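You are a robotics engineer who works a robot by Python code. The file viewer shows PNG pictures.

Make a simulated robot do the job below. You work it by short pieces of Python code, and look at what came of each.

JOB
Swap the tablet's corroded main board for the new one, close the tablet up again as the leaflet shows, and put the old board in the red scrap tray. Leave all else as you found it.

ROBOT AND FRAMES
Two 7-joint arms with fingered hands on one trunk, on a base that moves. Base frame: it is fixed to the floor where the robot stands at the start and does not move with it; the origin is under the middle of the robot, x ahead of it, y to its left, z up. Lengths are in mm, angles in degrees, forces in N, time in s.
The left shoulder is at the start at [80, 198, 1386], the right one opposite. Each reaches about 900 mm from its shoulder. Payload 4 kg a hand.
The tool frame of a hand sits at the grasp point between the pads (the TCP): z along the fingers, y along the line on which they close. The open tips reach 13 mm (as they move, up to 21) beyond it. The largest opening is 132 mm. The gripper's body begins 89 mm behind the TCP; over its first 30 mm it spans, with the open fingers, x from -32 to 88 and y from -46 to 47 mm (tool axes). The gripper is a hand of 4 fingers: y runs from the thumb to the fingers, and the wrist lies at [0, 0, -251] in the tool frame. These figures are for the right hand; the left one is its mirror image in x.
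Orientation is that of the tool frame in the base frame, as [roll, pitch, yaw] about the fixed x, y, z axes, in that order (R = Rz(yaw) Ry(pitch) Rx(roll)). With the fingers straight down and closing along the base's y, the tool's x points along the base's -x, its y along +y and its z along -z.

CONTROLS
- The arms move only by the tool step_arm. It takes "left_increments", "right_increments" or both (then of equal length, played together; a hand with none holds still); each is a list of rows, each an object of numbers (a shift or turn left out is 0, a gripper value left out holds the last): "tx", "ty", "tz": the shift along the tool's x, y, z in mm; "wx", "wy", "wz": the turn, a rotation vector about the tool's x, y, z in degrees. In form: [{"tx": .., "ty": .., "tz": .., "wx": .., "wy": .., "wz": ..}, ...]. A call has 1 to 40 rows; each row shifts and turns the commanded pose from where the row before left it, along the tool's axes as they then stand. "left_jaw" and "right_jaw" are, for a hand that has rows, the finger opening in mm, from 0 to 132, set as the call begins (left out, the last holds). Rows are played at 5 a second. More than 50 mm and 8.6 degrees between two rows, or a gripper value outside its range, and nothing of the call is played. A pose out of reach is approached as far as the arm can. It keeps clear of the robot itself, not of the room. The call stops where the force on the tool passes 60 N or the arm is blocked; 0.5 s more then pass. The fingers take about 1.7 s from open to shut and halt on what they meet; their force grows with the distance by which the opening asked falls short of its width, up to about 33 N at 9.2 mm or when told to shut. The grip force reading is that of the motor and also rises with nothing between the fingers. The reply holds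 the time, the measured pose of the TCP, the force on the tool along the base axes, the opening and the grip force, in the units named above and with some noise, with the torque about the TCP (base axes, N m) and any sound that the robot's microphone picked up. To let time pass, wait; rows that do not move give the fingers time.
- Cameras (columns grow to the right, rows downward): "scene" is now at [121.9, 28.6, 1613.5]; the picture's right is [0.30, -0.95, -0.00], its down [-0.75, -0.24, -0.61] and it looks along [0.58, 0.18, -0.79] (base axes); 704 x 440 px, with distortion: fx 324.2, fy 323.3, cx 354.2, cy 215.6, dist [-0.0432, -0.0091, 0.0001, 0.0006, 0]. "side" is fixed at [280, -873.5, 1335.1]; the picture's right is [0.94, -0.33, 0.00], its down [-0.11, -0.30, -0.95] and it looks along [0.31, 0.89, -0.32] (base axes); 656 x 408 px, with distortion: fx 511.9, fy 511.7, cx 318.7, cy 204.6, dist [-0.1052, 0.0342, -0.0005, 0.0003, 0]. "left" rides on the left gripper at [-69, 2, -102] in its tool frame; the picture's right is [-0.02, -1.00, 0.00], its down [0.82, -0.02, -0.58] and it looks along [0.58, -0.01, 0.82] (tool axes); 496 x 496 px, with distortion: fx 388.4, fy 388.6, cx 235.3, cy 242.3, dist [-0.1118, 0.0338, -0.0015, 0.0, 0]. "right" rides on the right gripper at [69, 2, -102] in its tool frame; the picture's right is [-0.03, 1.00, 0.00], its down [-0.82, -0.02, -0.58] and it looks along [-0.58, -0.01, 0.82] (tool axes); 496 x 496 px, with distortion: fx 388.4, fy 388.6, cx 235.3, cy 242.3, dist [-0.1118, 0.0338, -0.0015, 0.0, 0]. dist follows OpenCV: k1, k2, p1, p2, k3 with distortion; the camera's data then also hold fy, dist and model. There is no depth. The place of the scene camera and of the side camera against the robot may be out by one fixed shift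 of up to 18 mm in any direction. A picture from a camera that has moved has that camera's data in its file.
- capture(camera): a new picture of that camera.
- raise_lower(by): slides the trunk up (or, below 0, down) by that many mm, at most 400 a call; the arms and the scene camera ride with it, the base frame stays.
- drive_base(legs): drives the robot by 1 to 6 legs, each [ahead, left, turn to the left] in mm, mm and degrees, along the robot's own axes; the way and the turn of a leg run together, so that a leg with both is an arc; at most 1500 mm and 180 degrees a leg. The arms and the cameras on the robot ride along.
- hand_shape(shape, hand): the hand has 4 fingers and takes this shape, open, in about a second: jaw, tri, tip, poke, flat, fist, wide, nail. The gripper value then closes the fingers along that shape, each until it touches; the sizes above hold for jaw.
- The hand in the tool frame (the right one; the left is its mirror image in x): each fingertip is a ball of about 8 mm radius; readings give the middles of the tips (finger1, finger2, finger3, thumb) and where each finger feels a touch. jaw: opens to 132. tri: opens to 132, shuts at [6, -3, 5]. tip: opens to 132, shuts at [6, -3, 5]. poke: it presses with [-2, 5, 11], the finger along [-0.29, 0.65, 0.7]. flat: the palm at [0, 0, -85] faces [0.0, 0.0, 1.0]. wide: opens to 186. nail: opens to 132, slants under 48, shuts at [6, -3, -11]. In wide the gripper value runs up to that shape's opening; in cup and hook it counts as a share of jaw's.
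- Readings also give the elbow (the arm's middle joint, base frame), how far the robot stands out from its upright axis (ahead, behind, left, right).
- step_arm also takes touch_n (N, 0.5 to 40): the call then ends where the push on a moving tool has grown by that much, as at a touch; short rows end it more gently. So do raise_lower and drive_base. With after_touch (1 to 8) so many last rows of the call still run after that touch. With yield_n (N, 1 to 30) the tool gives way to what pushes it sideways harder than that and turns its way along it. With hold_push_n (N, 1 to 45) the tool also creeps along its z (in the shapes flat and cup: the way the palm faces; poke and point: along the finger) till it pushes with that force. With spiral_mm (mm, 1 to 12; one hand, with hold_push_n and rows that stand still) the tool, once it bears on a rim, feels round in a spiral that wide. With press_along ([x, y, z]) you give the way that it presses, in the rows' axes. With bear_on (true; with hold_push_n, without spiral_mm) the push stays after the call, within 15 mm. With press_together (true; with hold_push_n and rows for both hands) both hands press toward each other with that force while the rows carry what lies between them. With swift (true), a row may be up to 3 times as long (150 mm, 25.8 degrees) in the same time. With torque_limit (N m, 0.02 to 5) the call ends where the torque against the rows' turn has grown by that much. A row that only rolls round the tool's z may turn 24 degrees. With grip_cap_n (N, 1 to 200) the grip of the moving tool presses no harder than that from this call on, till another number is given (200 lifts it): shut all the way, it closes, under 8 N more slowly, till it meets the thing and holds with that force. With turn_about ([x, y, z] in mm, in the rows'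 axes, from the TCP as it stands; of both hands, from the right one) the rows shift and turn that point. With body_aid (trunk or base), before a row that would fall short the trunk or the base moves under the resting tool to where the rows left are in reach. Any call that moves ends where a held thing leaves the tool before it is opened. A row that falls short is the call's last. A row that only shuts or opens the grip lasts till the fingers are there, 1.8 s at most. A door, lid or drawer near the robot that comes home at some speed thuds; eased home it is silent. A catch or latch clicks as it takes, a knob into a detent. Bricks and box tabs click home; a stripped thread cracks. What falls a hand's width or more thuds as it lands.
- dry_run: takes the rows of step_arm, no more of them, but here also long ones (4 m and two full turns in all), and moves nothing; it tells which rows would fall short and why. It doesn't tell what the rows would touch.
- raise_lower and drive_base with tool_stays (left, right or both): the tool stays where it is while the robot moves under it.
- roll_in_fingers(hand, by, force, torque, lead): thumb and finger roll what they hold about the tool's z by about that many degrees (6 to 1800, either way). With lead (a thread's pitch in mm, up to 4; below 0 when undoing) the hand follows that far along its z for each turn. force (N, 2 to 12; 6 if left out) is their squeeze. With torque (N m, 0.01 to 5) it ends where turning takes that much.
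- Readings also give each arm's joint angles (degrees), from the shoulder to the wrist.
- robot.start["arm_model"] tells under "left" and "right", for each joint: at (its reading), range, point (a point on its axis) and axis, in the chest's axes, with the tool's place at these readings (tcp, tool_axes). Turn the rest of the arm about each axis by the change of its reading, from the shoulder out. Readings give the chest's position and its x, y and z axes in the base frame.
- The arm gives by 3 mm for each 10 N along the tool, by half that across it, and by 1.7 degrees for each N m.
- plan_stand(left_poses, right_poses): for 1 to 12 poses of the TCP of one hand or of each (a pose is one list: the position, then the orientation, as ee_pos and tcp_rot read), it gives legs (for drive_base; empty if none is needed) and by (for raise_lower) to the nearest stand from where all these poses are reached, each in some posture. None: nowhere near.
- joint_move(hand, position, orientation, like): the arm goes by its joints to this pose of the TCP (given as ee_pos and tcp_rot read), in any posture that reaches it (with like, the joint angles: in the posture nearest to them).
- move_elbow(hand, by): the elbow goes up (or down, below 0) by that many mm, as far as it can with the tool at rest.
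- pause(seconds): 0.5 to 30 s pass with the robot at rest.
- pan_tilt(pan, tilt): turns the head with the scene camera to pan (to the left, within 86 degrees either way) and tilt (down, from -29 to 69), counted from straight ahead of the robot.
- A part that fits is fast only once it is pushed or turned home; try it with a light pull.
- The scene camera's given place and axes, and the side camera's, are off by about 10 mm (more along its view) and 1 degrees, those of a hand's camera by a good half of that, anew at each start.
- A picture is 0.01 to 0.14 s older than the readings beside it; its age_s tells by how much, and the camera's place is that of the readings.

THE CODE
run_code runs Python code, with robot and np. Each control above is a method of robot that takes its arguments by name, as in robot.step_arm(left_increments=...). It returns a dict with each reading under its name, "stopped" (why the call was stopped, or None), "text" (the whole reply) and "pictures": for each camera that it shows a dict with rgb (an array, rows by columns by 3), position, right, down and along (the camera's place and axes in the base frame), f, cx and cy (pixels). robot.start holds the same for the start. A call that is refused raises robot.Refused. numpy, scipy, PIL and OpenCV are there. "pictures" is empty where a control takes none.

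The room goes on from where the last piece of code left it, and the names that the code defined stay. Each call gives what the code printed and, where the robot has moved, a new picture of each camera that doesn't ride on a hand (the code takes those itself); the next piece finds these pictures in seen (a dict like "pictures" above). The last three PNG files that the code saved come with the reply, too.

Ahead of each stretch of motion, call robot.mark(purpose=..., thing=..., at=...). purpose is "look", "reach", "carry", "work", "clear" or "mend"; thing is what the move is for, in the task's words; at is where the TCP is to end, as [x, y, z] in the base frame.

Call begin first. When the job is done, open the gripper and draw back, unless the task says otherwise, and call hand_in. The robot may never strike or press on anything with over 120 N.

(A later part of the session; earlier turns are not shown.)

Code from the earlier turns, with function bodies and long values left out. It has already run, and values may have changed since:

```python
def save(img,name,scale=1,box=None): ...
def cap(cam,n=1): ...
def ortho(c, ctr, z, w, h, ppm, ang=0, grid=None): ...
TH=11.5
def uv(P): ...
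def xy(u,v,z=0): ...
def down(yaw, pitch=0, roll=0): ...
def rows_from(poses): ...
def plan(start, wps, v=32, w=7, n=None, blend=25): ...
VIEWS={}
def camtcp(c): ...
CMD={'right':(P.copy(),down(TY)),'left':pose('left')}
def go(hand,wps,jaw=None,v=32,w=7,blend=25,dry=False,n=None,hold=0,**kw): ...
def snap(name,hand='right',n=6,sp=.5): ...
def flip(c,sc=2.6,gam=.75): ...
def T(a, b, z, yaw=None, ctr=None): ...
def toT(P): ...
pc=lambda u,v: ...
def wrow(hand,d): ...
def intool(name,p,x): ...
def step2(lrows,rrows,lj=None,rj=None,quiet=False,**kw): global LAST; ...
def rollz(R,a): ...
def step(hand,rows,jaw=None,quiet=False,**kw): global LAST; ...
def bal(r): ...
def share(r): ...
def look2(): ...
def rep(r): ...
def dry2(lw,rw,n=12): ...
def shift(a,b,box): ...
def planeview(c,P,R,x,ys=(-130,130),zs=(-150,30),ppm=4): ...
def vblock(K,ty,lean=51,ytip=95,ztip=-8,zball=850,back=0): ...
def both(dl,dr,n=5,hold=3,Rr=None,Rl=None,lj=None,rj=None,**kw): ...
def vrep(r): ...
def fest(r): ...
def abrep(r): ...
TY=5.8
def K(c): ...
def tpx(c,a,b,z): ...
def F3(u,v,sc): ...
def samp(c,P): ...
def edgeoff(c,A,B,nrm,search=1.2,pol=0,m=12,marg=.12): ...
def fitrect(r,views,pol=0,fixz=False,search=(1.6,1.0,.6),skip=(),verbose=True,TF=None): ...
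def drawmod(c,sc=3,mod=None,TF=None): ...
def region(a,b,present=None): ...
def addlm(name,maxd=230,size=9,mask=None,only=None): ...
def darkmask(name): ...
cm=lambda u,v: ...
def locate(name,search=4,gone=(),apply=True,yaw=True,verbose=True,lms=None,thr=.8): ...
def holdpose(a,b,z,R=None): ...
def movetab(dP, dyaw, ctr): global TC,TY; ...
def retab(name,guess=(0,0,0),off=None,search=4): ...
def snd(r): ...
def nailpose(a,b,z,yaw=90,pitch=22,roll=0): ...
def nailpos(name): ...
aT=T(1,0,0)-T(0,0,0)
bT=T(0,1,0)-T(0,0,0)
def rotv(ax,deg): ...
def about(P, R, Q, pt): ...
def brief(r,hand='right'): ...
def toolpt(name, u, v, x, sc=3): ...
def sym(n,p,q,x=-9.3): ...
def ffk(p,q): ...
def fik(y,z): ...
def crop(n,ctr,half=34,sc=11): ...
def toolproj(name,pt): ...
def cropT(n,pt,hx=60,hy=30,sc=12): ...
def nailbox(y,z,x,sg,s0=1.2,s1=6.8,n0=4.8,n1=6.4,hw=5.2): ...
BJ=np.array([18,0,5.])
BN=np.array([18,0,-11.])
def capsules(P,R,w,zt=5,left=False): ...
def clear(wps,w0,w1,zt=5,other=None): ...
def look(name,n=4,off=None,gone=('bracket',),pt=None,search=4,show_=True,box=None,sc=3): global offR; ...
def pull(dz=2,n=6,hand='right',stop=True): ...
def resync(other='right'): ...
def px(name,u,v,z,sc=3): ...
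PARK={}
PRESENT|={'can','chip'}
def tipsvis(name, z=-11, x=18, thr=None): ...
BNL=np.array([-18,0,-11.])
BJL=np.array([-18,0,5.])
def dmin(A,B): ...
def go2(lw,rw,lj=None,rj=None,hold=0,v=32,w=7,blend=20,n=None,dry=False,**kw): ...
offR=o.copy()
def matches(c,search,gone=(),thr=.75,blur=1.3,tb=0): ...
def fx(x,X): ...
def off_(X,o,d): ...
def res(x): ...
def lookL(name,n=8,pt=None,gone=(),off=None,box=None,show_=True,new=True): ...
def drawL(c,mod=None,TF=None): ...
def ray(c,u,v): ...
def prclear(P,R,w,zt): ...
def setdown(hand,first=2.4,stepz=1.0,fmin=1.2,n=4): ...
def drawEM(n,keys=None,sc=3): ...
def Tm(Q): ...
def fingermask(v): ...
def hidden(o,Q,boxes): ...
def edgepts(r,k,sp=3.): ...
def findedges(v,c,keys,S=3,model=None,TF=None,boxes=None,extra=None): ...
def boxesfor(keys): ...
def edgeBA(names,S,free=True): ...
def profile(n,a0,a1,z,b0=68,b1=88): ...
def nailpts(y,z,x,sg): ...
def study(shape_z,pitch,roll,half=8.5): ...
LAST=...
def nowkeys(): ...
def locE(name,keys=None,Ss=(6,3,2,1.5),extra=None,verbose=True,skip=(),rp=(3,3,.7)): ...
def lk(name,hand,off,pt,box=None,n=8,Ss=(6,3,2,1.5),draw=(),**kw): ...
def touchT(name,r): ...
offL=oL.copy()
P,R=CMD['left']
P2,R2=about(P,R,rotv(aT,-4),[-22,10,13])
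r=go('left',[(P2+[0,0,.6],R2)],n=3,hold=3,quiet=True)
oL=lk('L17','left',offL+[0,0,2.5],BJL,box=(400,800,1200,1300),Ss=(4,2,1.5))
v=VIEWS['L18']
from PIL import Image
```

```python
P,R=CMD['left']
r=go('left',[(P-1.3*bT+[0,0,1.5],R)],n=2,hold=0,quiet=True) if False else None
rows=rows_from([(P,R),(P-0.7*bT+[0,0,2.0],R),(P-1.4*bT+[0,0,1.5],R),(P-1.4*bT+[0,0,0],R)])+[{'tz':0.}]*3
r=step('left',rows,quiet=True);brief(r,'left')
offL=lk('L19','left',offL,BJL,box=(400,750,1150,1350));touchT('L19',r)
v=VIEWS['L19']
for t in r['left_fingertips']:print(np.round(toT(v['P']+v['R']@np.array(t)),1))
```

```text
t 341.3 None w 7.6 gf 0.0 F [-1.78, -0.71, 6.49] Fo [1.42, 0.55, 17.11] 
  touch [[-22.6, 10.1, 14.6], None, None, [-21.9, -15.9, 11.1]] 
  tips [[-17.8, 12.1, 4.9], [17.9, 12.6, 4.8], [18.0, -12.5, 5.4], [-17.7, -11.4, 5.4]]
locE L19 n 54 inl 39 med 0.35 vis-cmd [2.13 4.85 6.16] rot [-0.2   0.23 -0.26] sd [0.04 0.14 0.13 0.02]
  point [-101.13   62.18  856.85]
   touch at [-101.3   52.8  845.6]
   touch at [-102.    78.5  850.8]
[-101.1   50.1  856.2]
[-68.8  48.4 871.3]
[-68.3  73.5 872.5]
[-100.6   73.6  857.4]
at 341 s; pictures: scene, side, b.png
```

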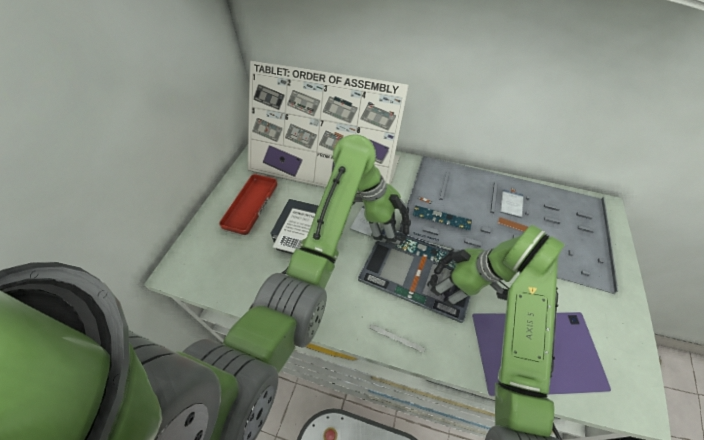

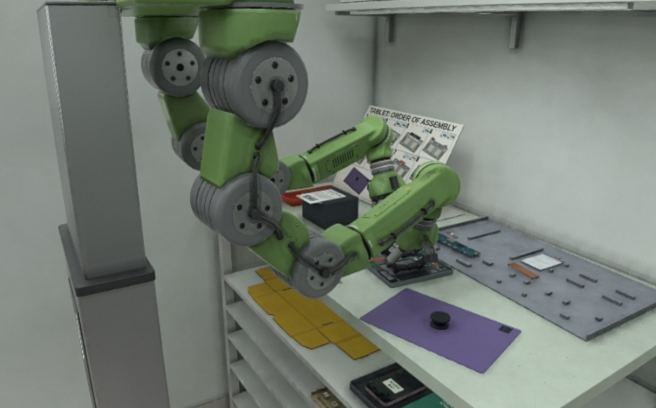

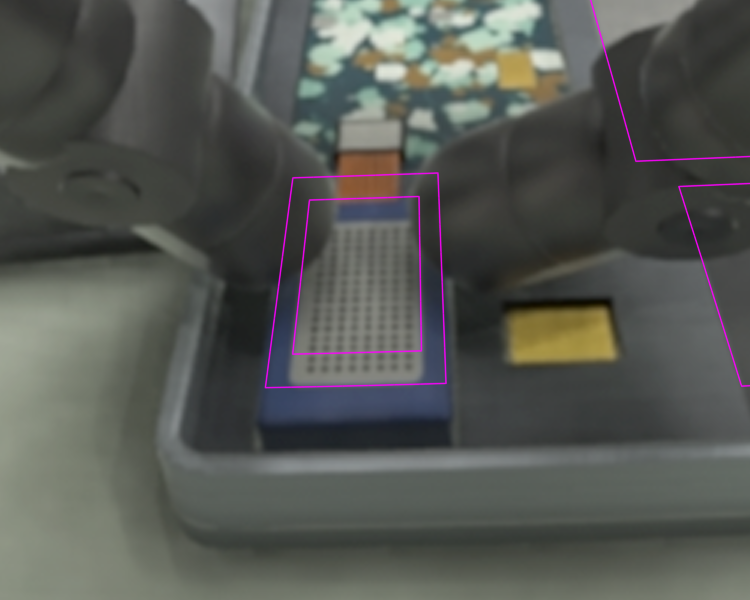

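```python
v17=VIEWS['L17'];print(v17['P']-v17['P0'])
v=VIEWS['L19'];v['P']=v['P0']+(v17['P']-v17['P0'])+[0,0,-1.0];v['R']=camtcp(v)[1]
locE('L19',Ss=(6,3,2,1.5));print(np.round(toT(v['P']+v['R']@BJL),2));touchT('L19',r)
for t in r['left_fingertips']:print(np.round(toT(v['P']+v['R']@np.array(t)),1))
save(drawEM('L19',nowkeys()),'b.png',2,(400,750,1150,1350))
print(np.round(toT(v17['P']+v17['R']@BJL),2), v17['tcp'][0]-v17['P'], v['tcp'][0]-v['P'])
```

```text
[2.59 1.43 7.36]
locE L19 n 80 inl 53 med 0.47 vis-cmd [2.59 1.09 6.72] rot [-0.57  0.37 -0.15] sd [0.04 0.14 0.14 0.02]
[-97.27  62.28 857.33]
   touch at [-97.3  52.9 846.1]
   touch at [-98.1  78.6 851.2]
[-97.2  50.2 856.7]
[-65.   48.6 872. ]
[-64.5  73.7 873.2]
[-96.8  73.7 857.8]
[-97.74  63.81 858.12] [-0.34 -1.17 -1.36] [-0.95 -1.52 -1.13]
at 341 s; pictures: b.png
```

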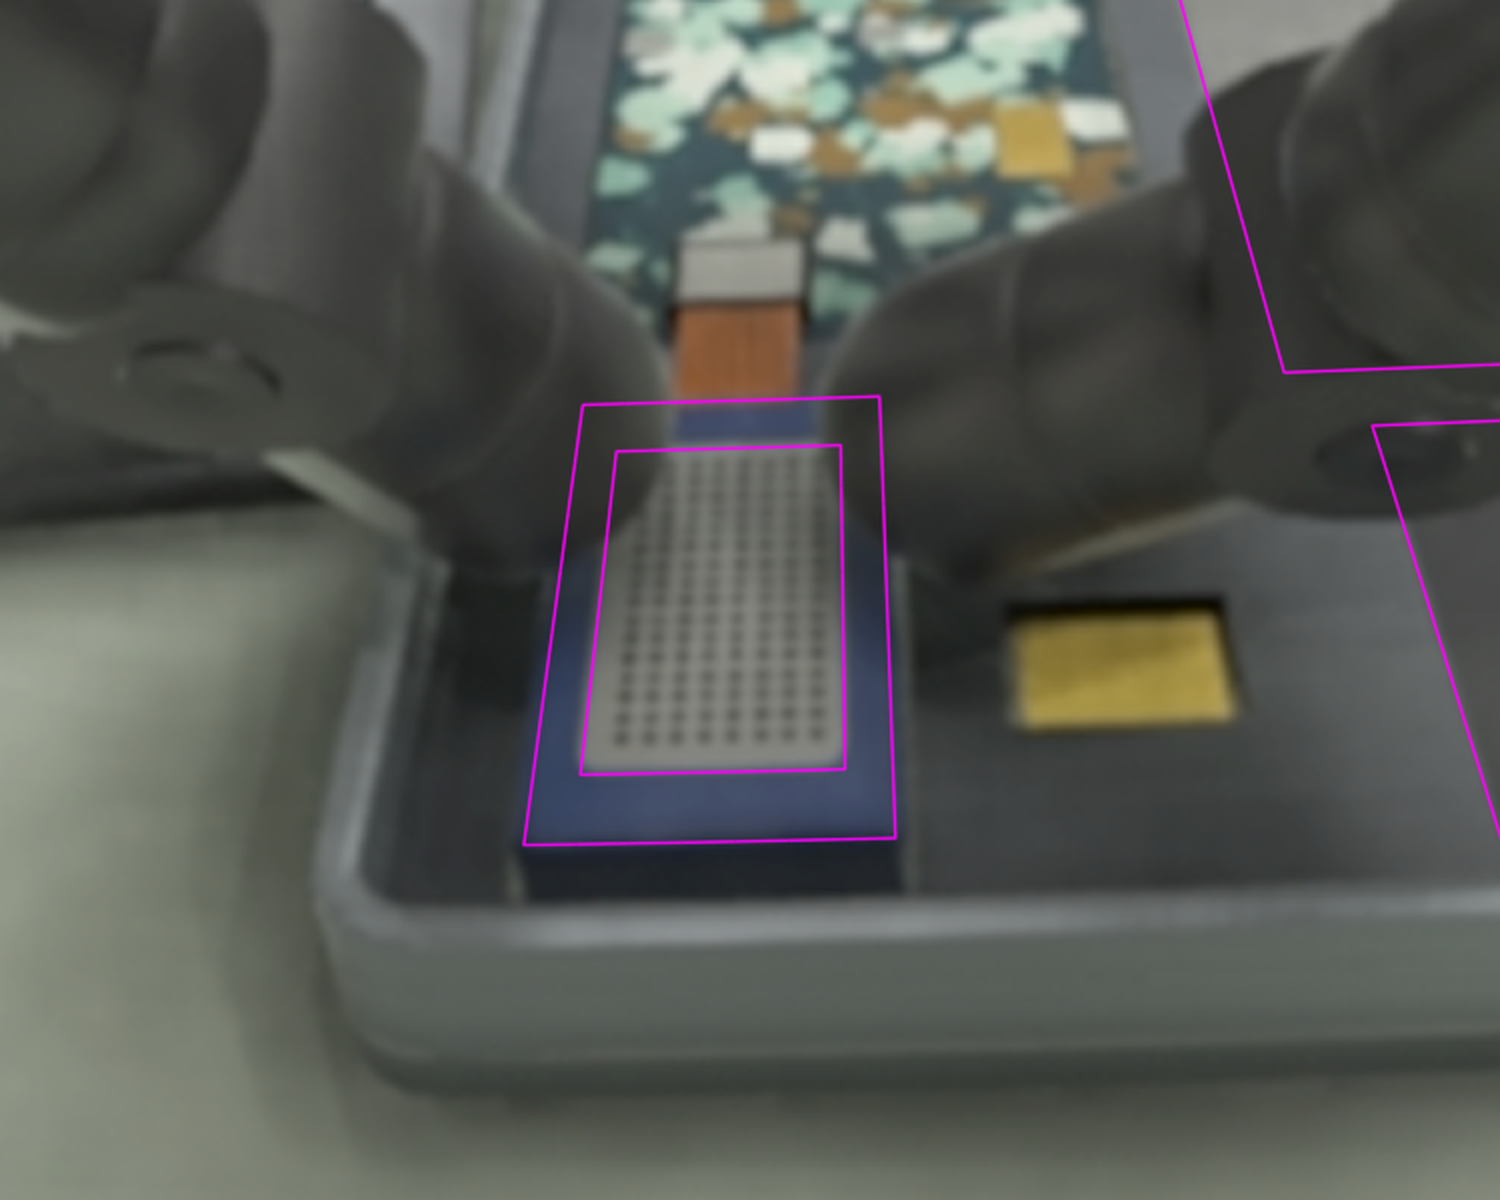

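```python
offL=v['P']-v['P0']
P,R=CMD['left']
r=go('left',[(P+0.5*bT,R)],jaw=0,n=2,hold=5,quiet=True,grip_cap_n=14);brief(r,'left')
offL=lk('L20','left',offL,BJL,box=(400,750,1150,1350),Ss=(3,2,1.5));touchT('L20',r)
v=VIEWS['L20']
for t in r['left_fingertips']:print(np.round(toT(v['P']+v['R']@np.array(t)),1))
```

```text
t 342.9 None w 0.0 gf 14.5 F [-2.31, 0.33, 8.02] Fo [1.13, 0.2, 16.94] 
  touch [[-21.8, 8.7, 12.5], None, None, [-19.2, -8.7, 13.8]] 
  tips [[-17.9, 10.0, 6.3], [18.5, 3.9, 4.6], [17.8, -6.3, 4.8], [-19.0, -7.7, 5.0]]
locE L20 n 46 inl 26 med 0.52 vis-cmd [2.5  0.96 6.91] rot [ 0.01  0.45 -0.25] sd [0.04 0.15 0.15 0.03]
  point [-97.27  62.61 857.65]
   touch at [-97.6  54.4 848.7]
   touch at [-94.6  71.8 849.7]
[-96.7  52.7 855.9]
[-64.3  57.7 873.1]
[-64.8  67.9 873.2]
[-98.2  70.3 857.7]
at 343 s; pictures: scene, side, b.png
```

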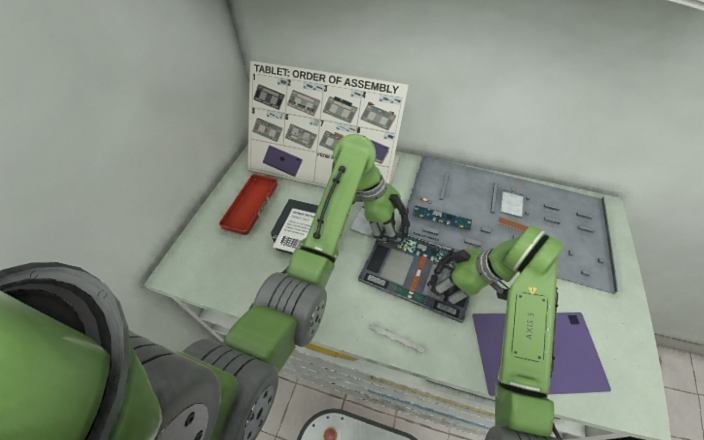

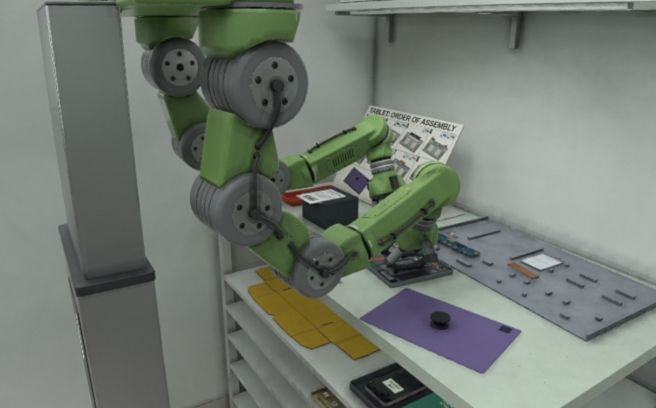

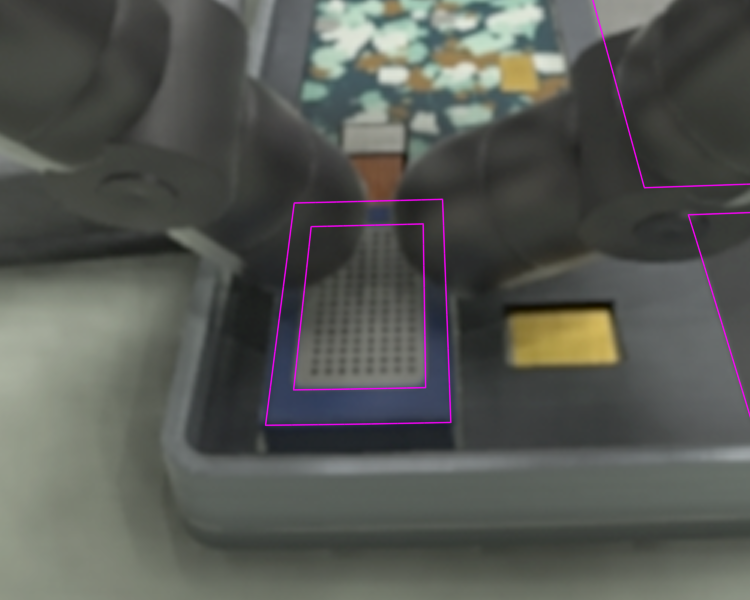

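```python
robot.mark(purpose='work',thing='card module (unplug and lift out)',at=list(map(float,CMD['left'][0]+[0,0,12])))
r=pull(2,5,'left')
try:
    offL2=lk('L21','left',offL-[0,0,3.5],BJL,box=(400,750,1150,1350),Ss=(6,3,2,1.5),skip=('card','cardlab'));touchT('L21',r)
except Exception as e:print(e)
```

```text
z+2.0 t 343.6 None w 0.0 gf 13.9 F [-0.62, 0.26, 4.29] Fo [0.64, -0.35, 17.17] 
  touch [[-22.2, 9.0, 12.7], None, None, [-20.4, -11.3, 13.4]] 
  tips [[-17.9, 10.0, 6.3], [18.5, 3.9, 4.6], [17.8, -6.3, 4.8], [-19.0, -7.7, 5.0]]
  z+4.0 t 344.7 None w 0.0 gf 13.3 F [1.57, 0.83, 0.79] Fo [-0.21, -0.5, 17.49] 
  touch [[-22.6, 9.1, 14.8], None, None, [-19.8, -9.1, 14.2]] 
  tips [[-17.9, 10.0, 6.3], [18.5, 3.9, 4.6], [17.8, -6.3, 4.8], [-18.7, -8.8, 6.2]]
  z+6.0 t 345.4 None w 0.0 gf 14.1 F [2.59, 1.54, -0.94] Fo [-0.9, -0.85, 17.46] 
  touch [[-23.2, 9.6, 13.6], None, None, [-19.8, -10.2, 14.5]] 
  tips [[-17.9, 10.0, 6.3], [18.3, 4.0, 4.5], [17.8, -6.3, 4.8], [-18.7, -8.8, 6.2]]
  z+8.0 t 346.4 None w 0.0 gf 5.8 F [-0.25, -0.02, -0.15] Fo [0.18, 0.0, 17.14] 
  touch [[-22.3, 9.2, 13.7], None, None, [-21.1, -8.4, 13.6]] 
  tips [[-17.9, 10.0, 6.3], [18.2, 4.5, 5.3], [17.8, -6.3, 4.8], [-18.5, -6.7, 6.3]]
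  >> heard: pop
locE L21 n 36 inl 27 med 0.26 vis-cmd [2.69 1.93 4.48] rot [-0.04 -0.04 -0.64] sd [0.14 0.54 0.51 0.06]
  point [-98.17  63.1  863.18]
   touch at [-98.5  54.6 852.9]
   touch at [-97.2  72.1 854.7]
at 346 s; pictures: scene, side, b.png
```

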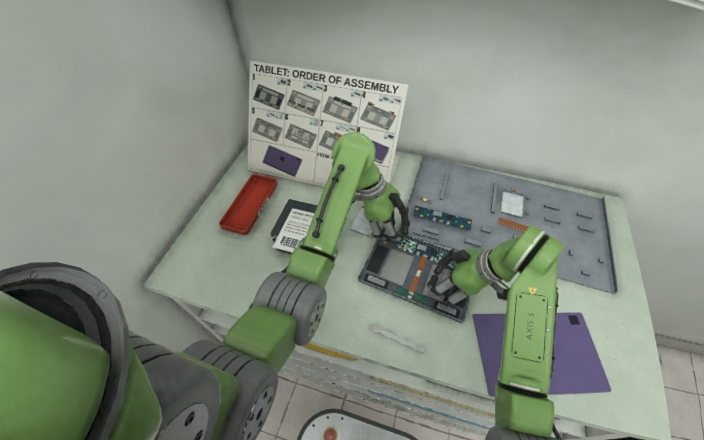

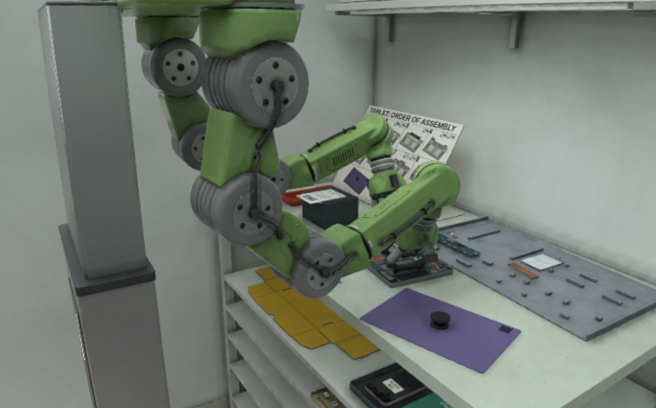

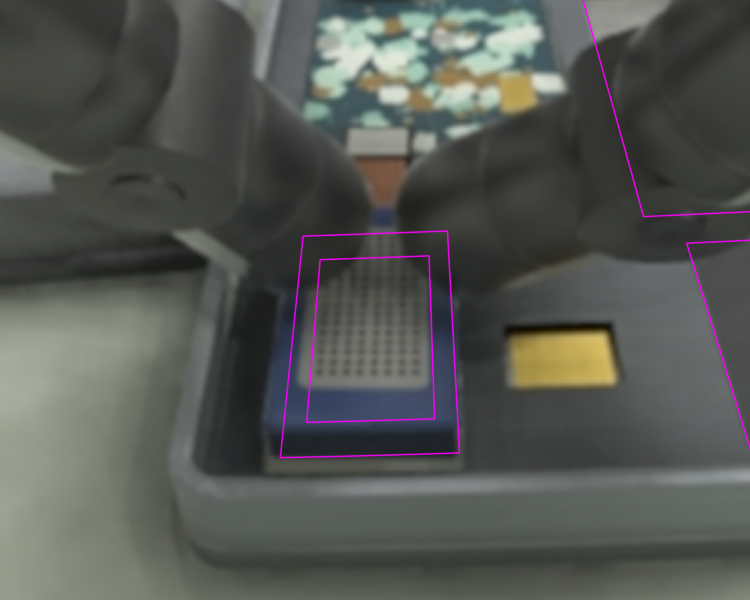

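```python
P,R=CMD['left']
off=np.array([2.6,1.5,4.3])
cur=P+off+R@BJL;print(uv(cur),toT(cur))
for (u,vv) in[(700,100),(705,90),(720,95)]:
    tgt=xy(u,vv,862)
    Pt=tgt-R@BJL-off
    wps=[(P+[0,0,22],R),(Pt+[0,0,24],R),(Pt,R)]
    pl=plan(CMD['left'],wps,20,7)
    print(u,vv,[round(prclear(p+off,r_,0,5)) for p,r_ in pl]);go('left',wps,v=20,dry=True)
c=cap('scene',4);save(ortho(c,xy(780,0,841),841,700,500,2,ang=TH,grid=50),'a.png')
```

```text
[888.75  25.72 863.  ] [-97.76  62.84 863.  ]
700 100 [28, 31, 37, 36, 32, 30, 28, 27, 28, 28, 28, 28, 30, 29, 22, 18]
15 rows: every row is in reach
705 90 [28, 31, 37, 36, 33, 31, 29, 28, 28, 28, 28, 28, 29, 26, 18, 14]
15 rows: every row is in reach
720 95 [28, 31, 37, 36, 32, 29, 28, 27, 28, 28, 28, 27, 21, 11, 6]
14 rows: every row is in reach
at 346 s; pictures: scene, side, a.png
```

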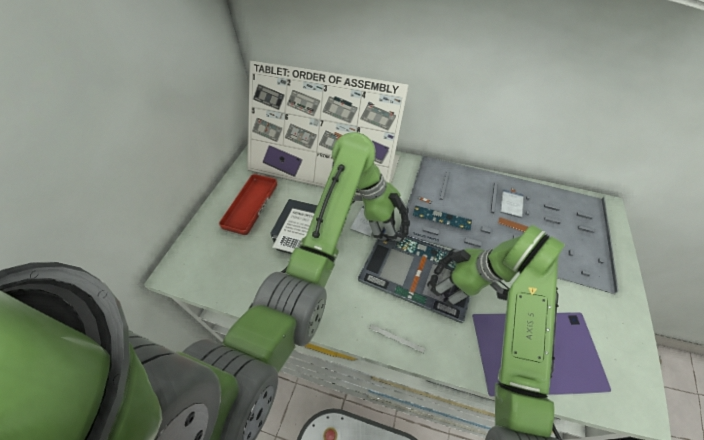

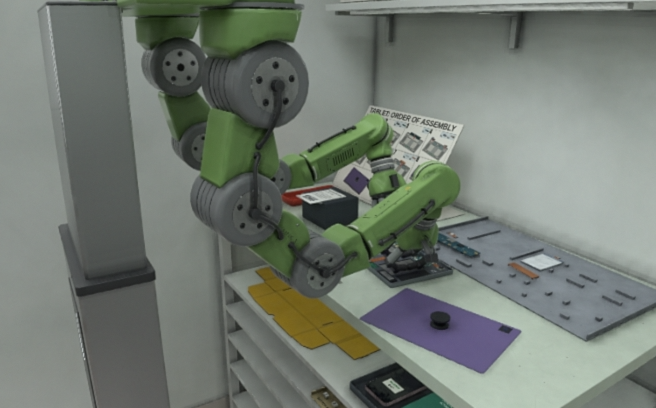

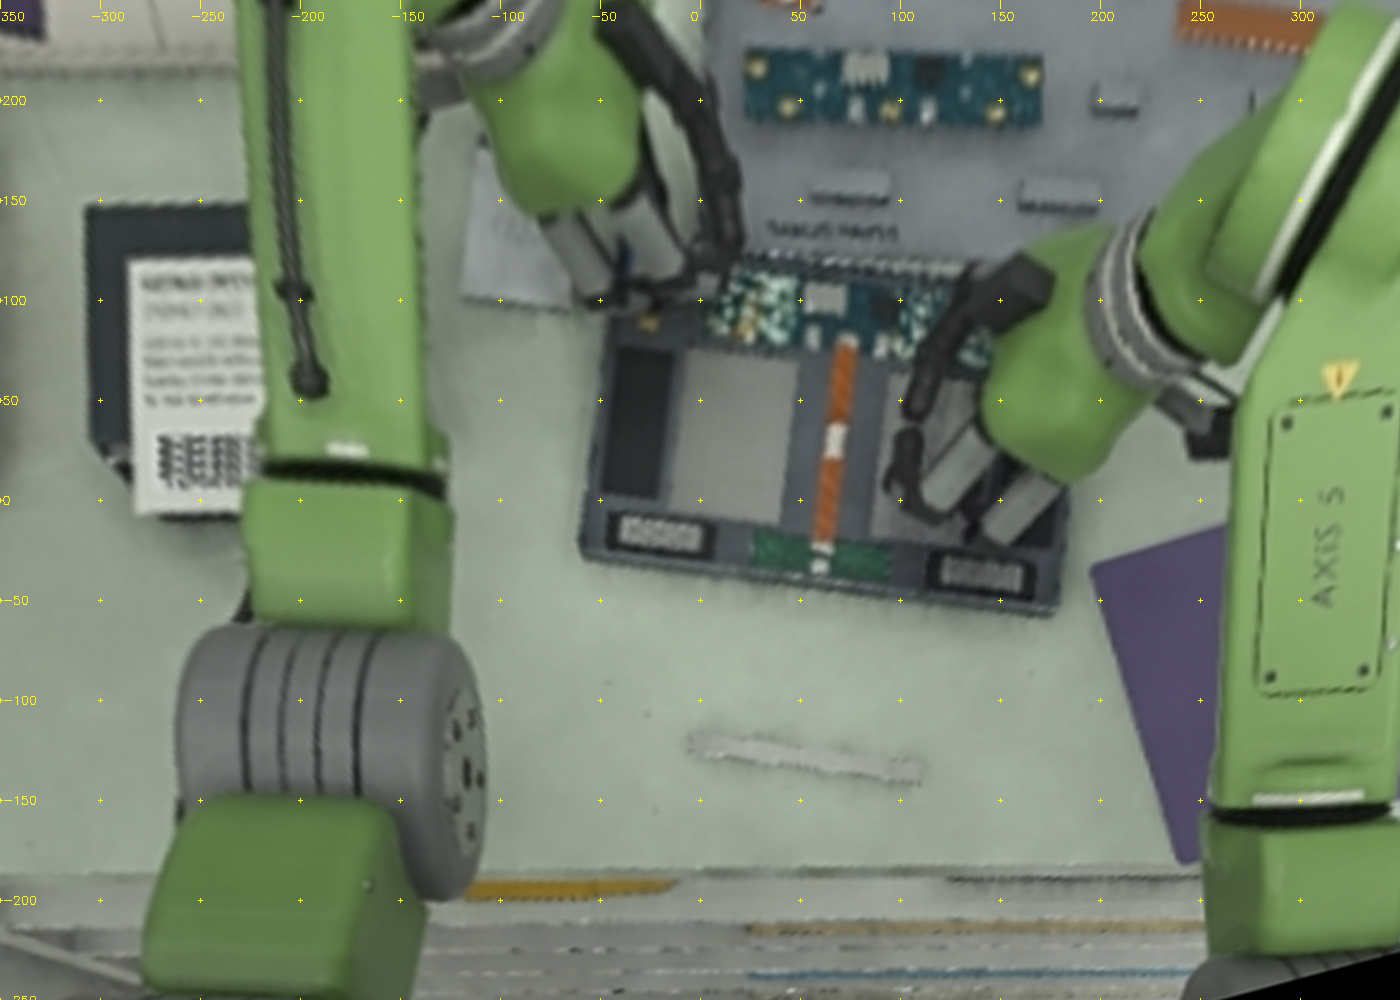

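```python
P,R=CMD['left']
tgt=xy(695,85,859);Pt=tgt-R@BJL-off
robot.mark(purpose='carry',thing='card module (park on the table)',at=list(map(float,Pt)))
wps=[(P+[0,0,18],R),(Pt+[0,0,22],R),(Pt,R)]
r=go('left',wps,v=18,hold=2,quiet=True);brief(r,'left')
snap('cd_0','left',6);save(flip(dict(VIEWS['cd_0'],hand='right'),3),'b.png',1,(400,750,1150,1350))
```

```text
t 350.3 None w 0.0 gf 6.7 F [-0.24, 0.29, -0.57] Fo [0.62, -0.48, 17.2] 
  touch [[-21.1, 8.9, 15.6], None, None, [-20.9, -9.0, 14.7]] 
  tips [[-17.9, 10.0, 6.3], [18.2, 4.5, 5.3], [17.8, -6.3, 4.8], [-18.8, -7.3, 4.9]]
at 350 s; pictures: scene, side, b.png
```

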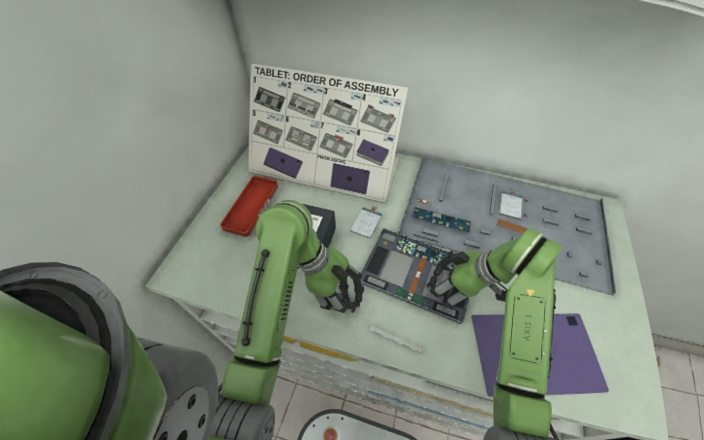

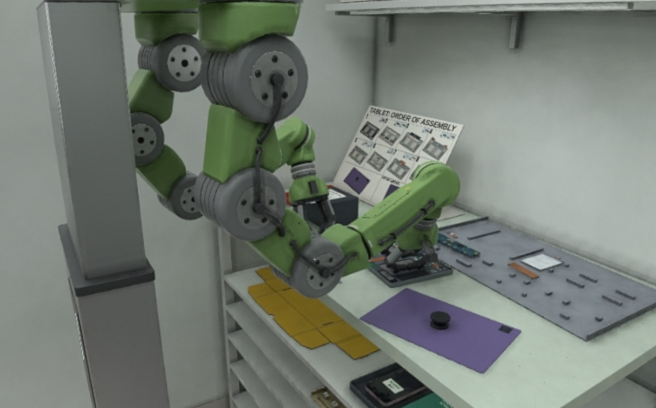

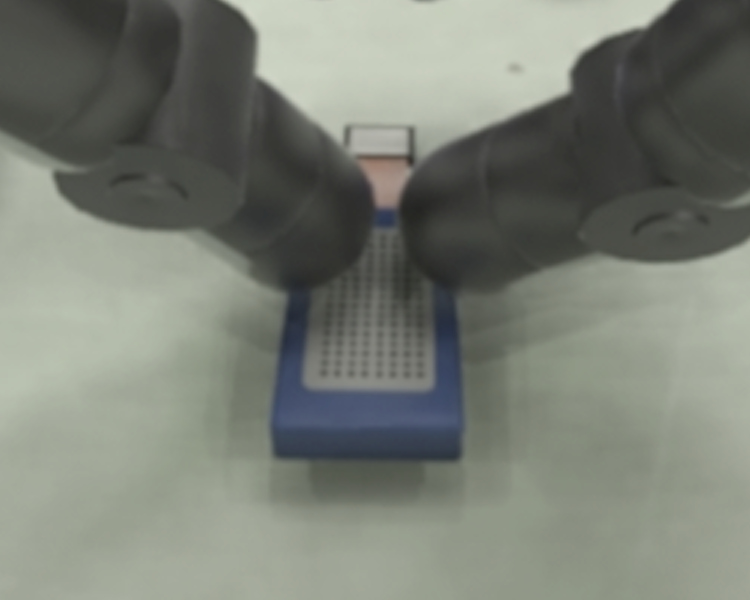

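```python
r=setdown('left',first=3.0,stepz=1.0,fmin=0.9,n=5)
snap('cd_park0','left',6);save(flip(dict(VIEWS['cd_park0'],hand='right'),3),'b.png',1,(400,750,1150,1350))
P,R=CMD['left'];print(P+off+R@BJL)
```

```text
down 0 [-0.48, -0.56, 2.54] [[-21.0, 9.0, 15.0], None, None, [-21.0, -8.4, 13.9]]
[664.1  221.85 856.  ]
at 352 s; pictures: scene, side, b.png
```

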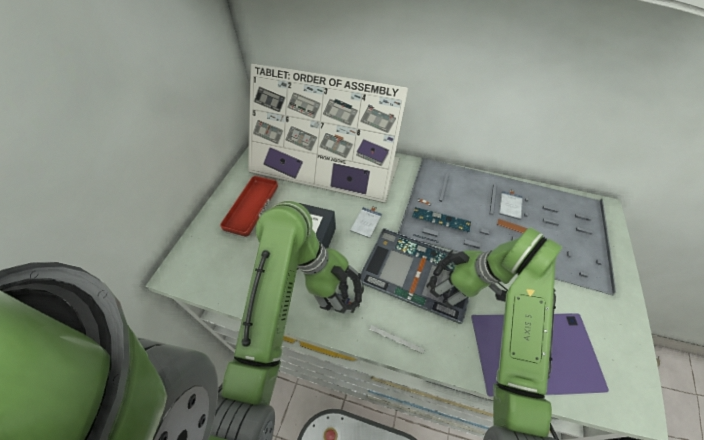

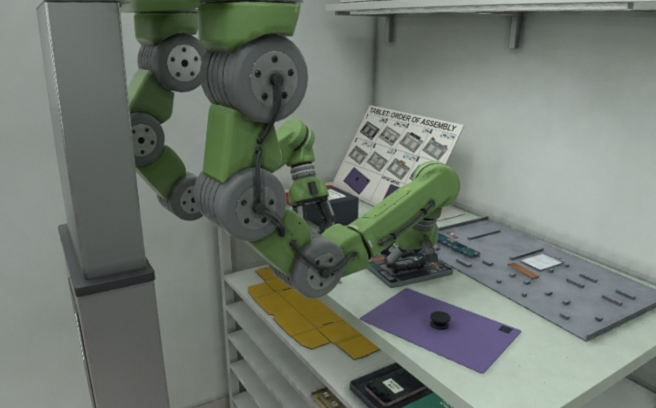

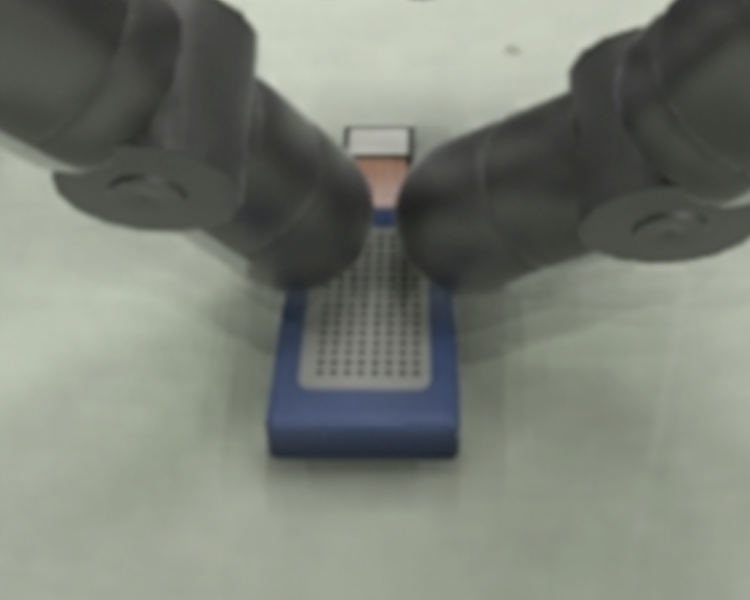

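```python
PARK['card']=(CMD['left'][0].copy(),CMD['left'][1].copy());RLc=CMD['left'][1].copy()
print(PRESENT)
P,R=CMD['left']
robot.mark(purpose='clear',thing='card module',at=list(map(float,P+[0,0,4])))
r=go('left',[(P+[0,0,0.5],R)],jaw=9,n=2,hold=1,quiet=True);brief(r,'left')
snap('cd_park','left',6);save(flip(dict(VIEWS['cd_park'],hand='right'),3),'b.png',1,(400,750,1150,1350))
```

```text
{'card', 'cam', 'tabL', 'can', 'board', 'chip'}
t 352.8 None w 8.4 gf 0.1 F [-0.3, 0.9, 0.2] Fo None 
  touch None 
  tips [[-17.4, 13.2, 4.3], [17.9, 12.3, 4.8], [17.8, -11.8, 5.0], [-19.3, -12.4, 5.0]]
at 353 s; pictures: scene, side, b.png
```

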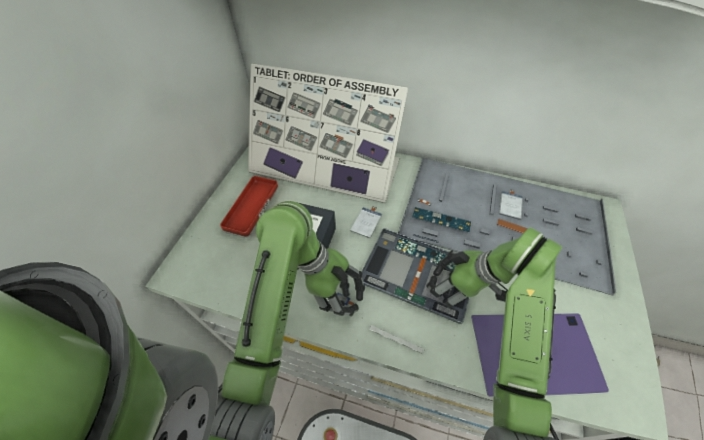

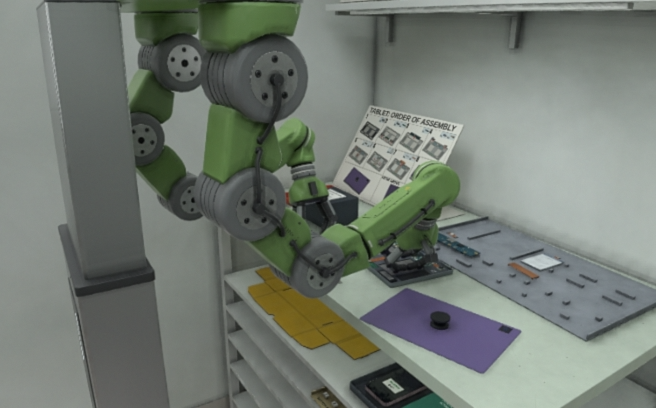

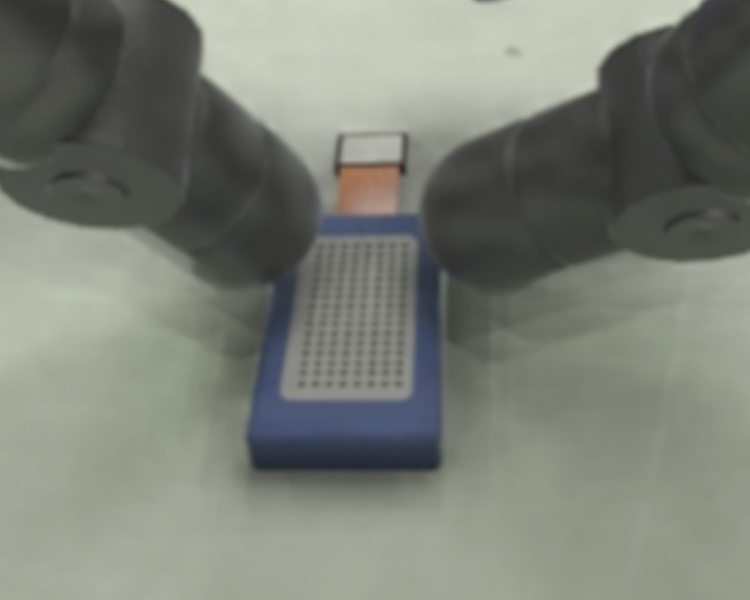

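```python
PRESENT.discard('card')
RLh=down(TY+96,-28);print(RLh, RLc)
Rn=down(TY,30)
poses={'flex':(T(-.3,-9.5,855.5)-Rn@BN,Rn,12),'cam':(T(98.3,63,856)-Rn@BN,Rn,14),'hold':(CMD['right'][0]+[0,0,7],CMD['right'][1],6)}
for az in(90,96,110):
  RLh=down(TY+az,-28)
  for (a,b) in[(-55,-11),(-70,-11),(-75,10),(-75,20),(-95,0),(-95,20)]:
    Pl=T(a,b,854.5)-RLh@BJL;A=capsules(Pl,RLh,6,5,True)
    print(az,a,b,{k:round(dmin(A,capsules(p,r_,w,-11))) for k,(p,r_,w) in poses.items()},'printer',round(prclear(Pl,RLh,6,5)))
```

```text
[[ 0.16 -0.98  0.09]
 [-0.87 -0.18 -0.46]
 [ 0.47  0.   -0.88]] [[ 0.04 -0.99  0.1 ]
 [-0.91 -0.08 -0.42]
 [ 0.42 -0.07 -0.9 ]]
90 -55 -11 {'flex': -13, 'cam': 61, 'hold': 40} printer 44
90 -70 -11 {'flex': -14, 'cam': 75, 'hold': 55} printer 31
90 -75 10 {'flex': -11, 'cam': 73, 'hold': 62} printer 29
90 -75 20 {'flex': -5, 'cam': 70, 'hold': 63} printer 30
90 -95 0 {'flex': -3, 'cam': 94, 'hold': 80} printer 10
90 -95 20 {'flex': 7, 'cam': 90, 'hold': 82} printer 12
96 -55 -11 {'flex': -15, 'cam': 62, 'hold': 39} printer 43
96 -70 -11 {'flex': -16, 'cam': 75, 'hold': 54} printer 30
96 -75 10 {'flex': -9, 'cam': 73, 'hold': 61} printer 28
96 -75 20 {'flex': -7, 'cam': 71, 'hold': 62} printer 29
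96 -95 0 {'flex': -5, 'cam': 95, 'hold': 80} printer 10
96 -95 20 {'flex': 5, 'cam': 91, 'hold': 82} printer 12
110 -55 -11 {'flex': -17, 'cam': 63, 'hold': 39} printer 47
110 -70 -11 {'flex': -16, 'cam': 77, 'hold': 54} printer 33
110 -75 10 {'flex': -7, 'cam': 74, 'hold': 61} printer 31
110 -75 20 {'flex': -11, 'cam': 71, 'hold': 62} printer 32
110 -95 0 {'flex': -6, 'cam': 96, 'hold': 80} printer 13
110 -95 20 {'flex': -2, 'cam': 90, 'hold': 82} printer 15
at 353 s; pictures: none, as the robot has not moved
```

```python
Rf=down(TY+90,25)
poses={'flex':(T(-.3,-9.5,856)-Rf@BN,Rf,15),'cam':(T(98.3,63,856)-Rn@BN,Rn,14)}
for az in(90,110,130):
 for pit in(-15,-25):
  RLh=down(TY+az,pit)
  for (a,b) in[(-75,20),(-82,43),(-75,-40)]:
    Pl=T(a,b,856)-RLh@BJL;A=capsules(Pl,RLh,6,5,True)
    print(az,pit,a,b,{k:round(dmin(A,capsules(p,r_,w,-11))) for k,(p,r_,w) in poses.items()},'printer',round(prclear(Pl,RLh,6,5)))
c=cap('scene',4);save(ortho(c,xy(930,-100,845),845,620,560,2.2,ang=TH,grid=50),'a.png')
```

```text
90 -15 -75 20 {'flex': -11, 'cam': 68} printer 57
90 -15 -82 43 {'flex': 0, 'cam': 75} printer 53
90 -15 -75 -40 {'flex': -11, 'cam': 86} printer 51
90 -25 -75 20 {'flex': -10, 'cam': 70} printer 37
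90 -25 -82 43 {'flex': 2, 'cam': 76} printer 33
90 -25 -75 -40 {'flex': -10, 'cam': 90} printer 30
110 -15 -75 20 {'flex': -14, 'cam': 69} printer 59
110 -15 -82 43 {'flex': -5, 'cam': 71} printer 55
110 -15 -75 -40 {'flex': -10, 'cam': 92} printer 53
110 -25 -75 20 {'flex': -10, 'cam': 70} printer 40
110 -25 -82 43 {'flex': 0, 'cam': 74} printer 36
110 -25 -75 -40 {'flex': -9, 'cam': 94} printer 33
130 -15 -75 20 {'flex': -14, 'cam': 63} printer 70
130 -15 -82 43 {'flex': -4, 'cam': 66} printer 66
130 -15 -75 -40 {'flex': -14, 'cam': 94} printer 64
130 -25 -75 20 {'flex': -9, 'cam': 68} printer 53
130 -25 -82 43 {'flex': 0, 'cam': 70} printer 49
130 -25 -75 -40 {'flex': -10, 'cam': 95} printer 46
at 353 s; pictures: a.png
```

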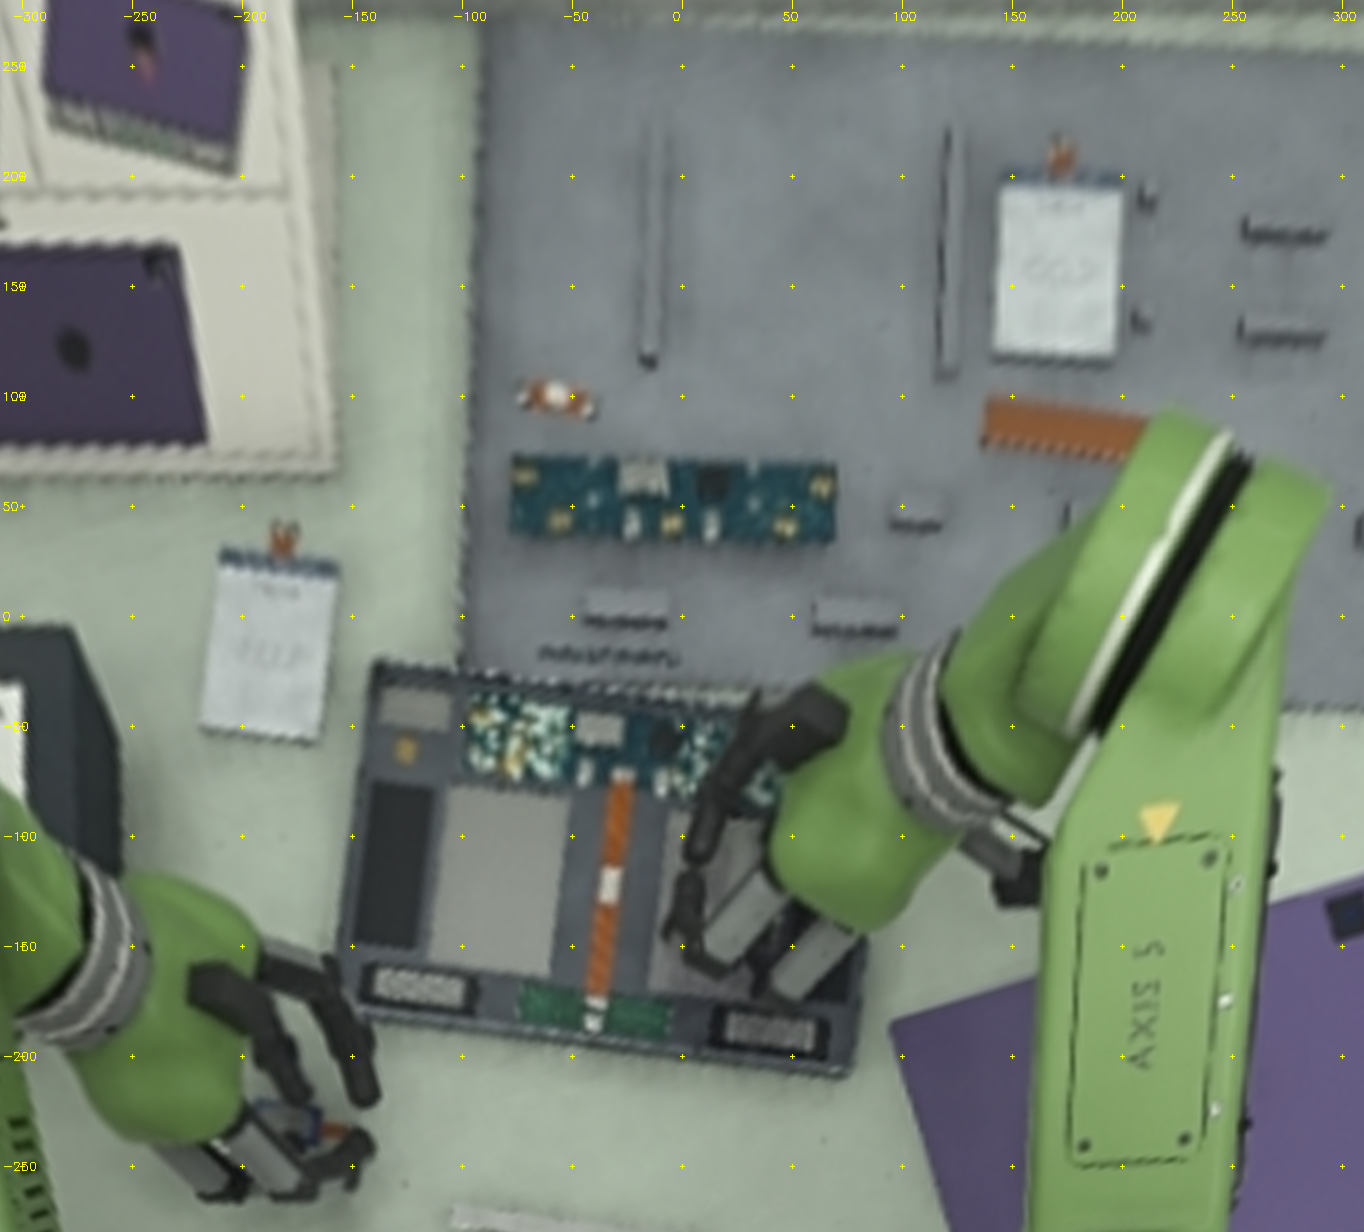

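```python
RLh=down(TY+90,4.5)
BJL2=np.array([18.,0,5])
Ph=T(-67,-8,844+9.0)-RLh@BJL2     # true TCP at contact
print(toT(Ph+RLh@BJL))
offL=np.array([2.4,1.2,3.8])
Pf=T(-.3,-9.5,856+7)-Rf@BN
A=capsules(Ph,RLh,6,5,True);print(dmin(A,capsules(Pf-[0,0,7],Rf,15,-11)),prclear(Ph,RLh,6,5))
Pl,Rl=CMD['left'];Pr,Rr=CMD['right']
lw=[(Pl+[0,0,22],Rl),(Ph-offL+[0,0,22],RLh),(Ph-offL+[0,0,3],RLh)]
rw=[(Pr+[0,0,20],Rr),(Pf-offR+[0,0,3],Rf),(Pf-offR,Rf)]
go2(lw,rw,dry=True)
pl=plan(CMD['left'],lw,n=10,blend=20);pr=plan(CMD['right'],rw,n=10,blend=20)
print([(round(dmin(capsules(a[0]+offL,a[1],8,5,True),capsules(b[0],b[1],15,-11))),round(prclear(a[0]+offL,a[1],8,5))) for a,b in zip(pl,pr)])
print([np.round(toT(b[0]+b[1]@BN),0) for b in pr])
```

```text
[-102.89   -8.    855.82]
10.373606301625927 73.16672070020314
8 rows every row is in reach
left fingertips at the last pose, as now bent (base frame): [[781.0, 199.0, 857.0], [785.0, 163.0, 855.0], [809.0, 165.0, 855.0], [806.0, 202.0, 858.0]]
right fingertips at the last pose, as now bent (base frame): [[794.0, 97.0, 866.0], [788.0, 131.0, 878.0], [808.0, 133.0, 878
[(141, 19), (141, 23), (139, 28), (123, 30), (100, 36), (77, 45), (58, 57), (39, 71), (18, 84), (10, 79), (9, 75)]
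[array([ 69., -11., 840.]), array([ 69., -11., 843.]), array([ 69., -11., 851.]), array([ 66., -11., 857.]), array([ 56., -10., 861.]), array([ 43., -10., 862.]), array([ 31., -10., 863.]), array([ 19., -10., 864.]), array([  3.,  -9., 865.]), array([ -1.,  -9., 864.]), array([ -1.,  -9., 862.])]
at 353 s; pictures: scene, side
```

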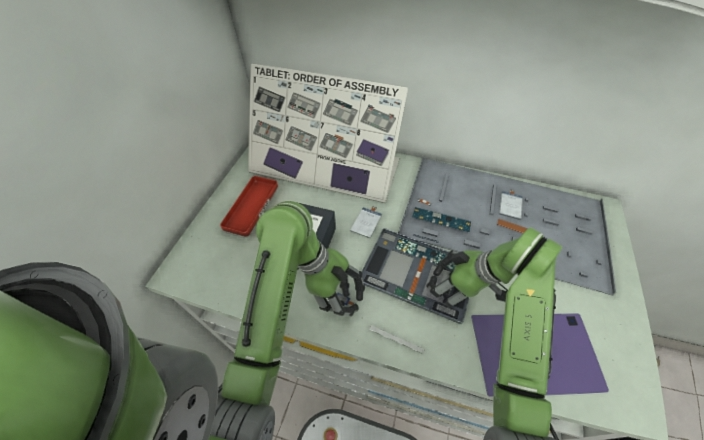

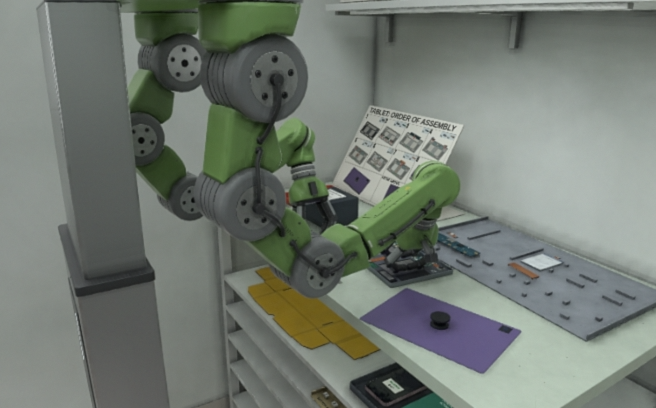

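```python
Ph=T(-70,-8,844+9.0)-RLh@BJL2
lw=[(Pl+[0,0,24],Rl),(Ph-offL+[0,0,24],RLh),(Ph-offL+[0,0,1],RLh)]
rw=[(Pr+[0,0,29],Rr),(Pf-offR+[0,0,5],Rf),(Pf-offR,Rf)]
robot.mark(purpose='reach',thing='long flex cable (right hand); left hand steadies the frame',at=list(map(float,Pf-[0,0,7])))
r=go2(lw,rw,rj=15,n=12,hold=2);brief(r,'left');brief(r,'right')
snap('Lh1','left',4);save(flip(dict(VIEWS['Lh1'],hand='right'),2),'b.png')
o=lk('f1','right',offR,BN)
```

```text
t 356.4 None w 9.4 gf 0.0 F [0.12, 0.09, 0.66] Fo [0.06, -0.02, -0.17] 
  touch [None, [23.7, 10.5, 13.8], None, None] 
  tips [[-17.4, 13.2, 4.3], [17.9, 12.3, 4.8], [17.8, -11.8, 5.0], [-19.3, -12.4, 5.0]]
t 356.4 None w 15.2 gf 0.0 F [0.06, -0.02, -0.17] Fo [0.12, 0.09, 0.66] 
  touch None 
  tips [[17.6, 16.3, -10.9], [-18.5, 15.0, -10.9], [-17.2, -16.2, -10.8], [18.2, -15.9, -10.8]]
locE f1 n 53 inl 44 med 0.17 vis-cmd [-0.51 -0.34  0.22] rot [-0.02  0.09 -0.32] sd [0.04 0.05 0.04 0.04]
  point [ -0.71  -9.83 862.55]
at 356 s; pictures: scene, side, b.png, a.png
```

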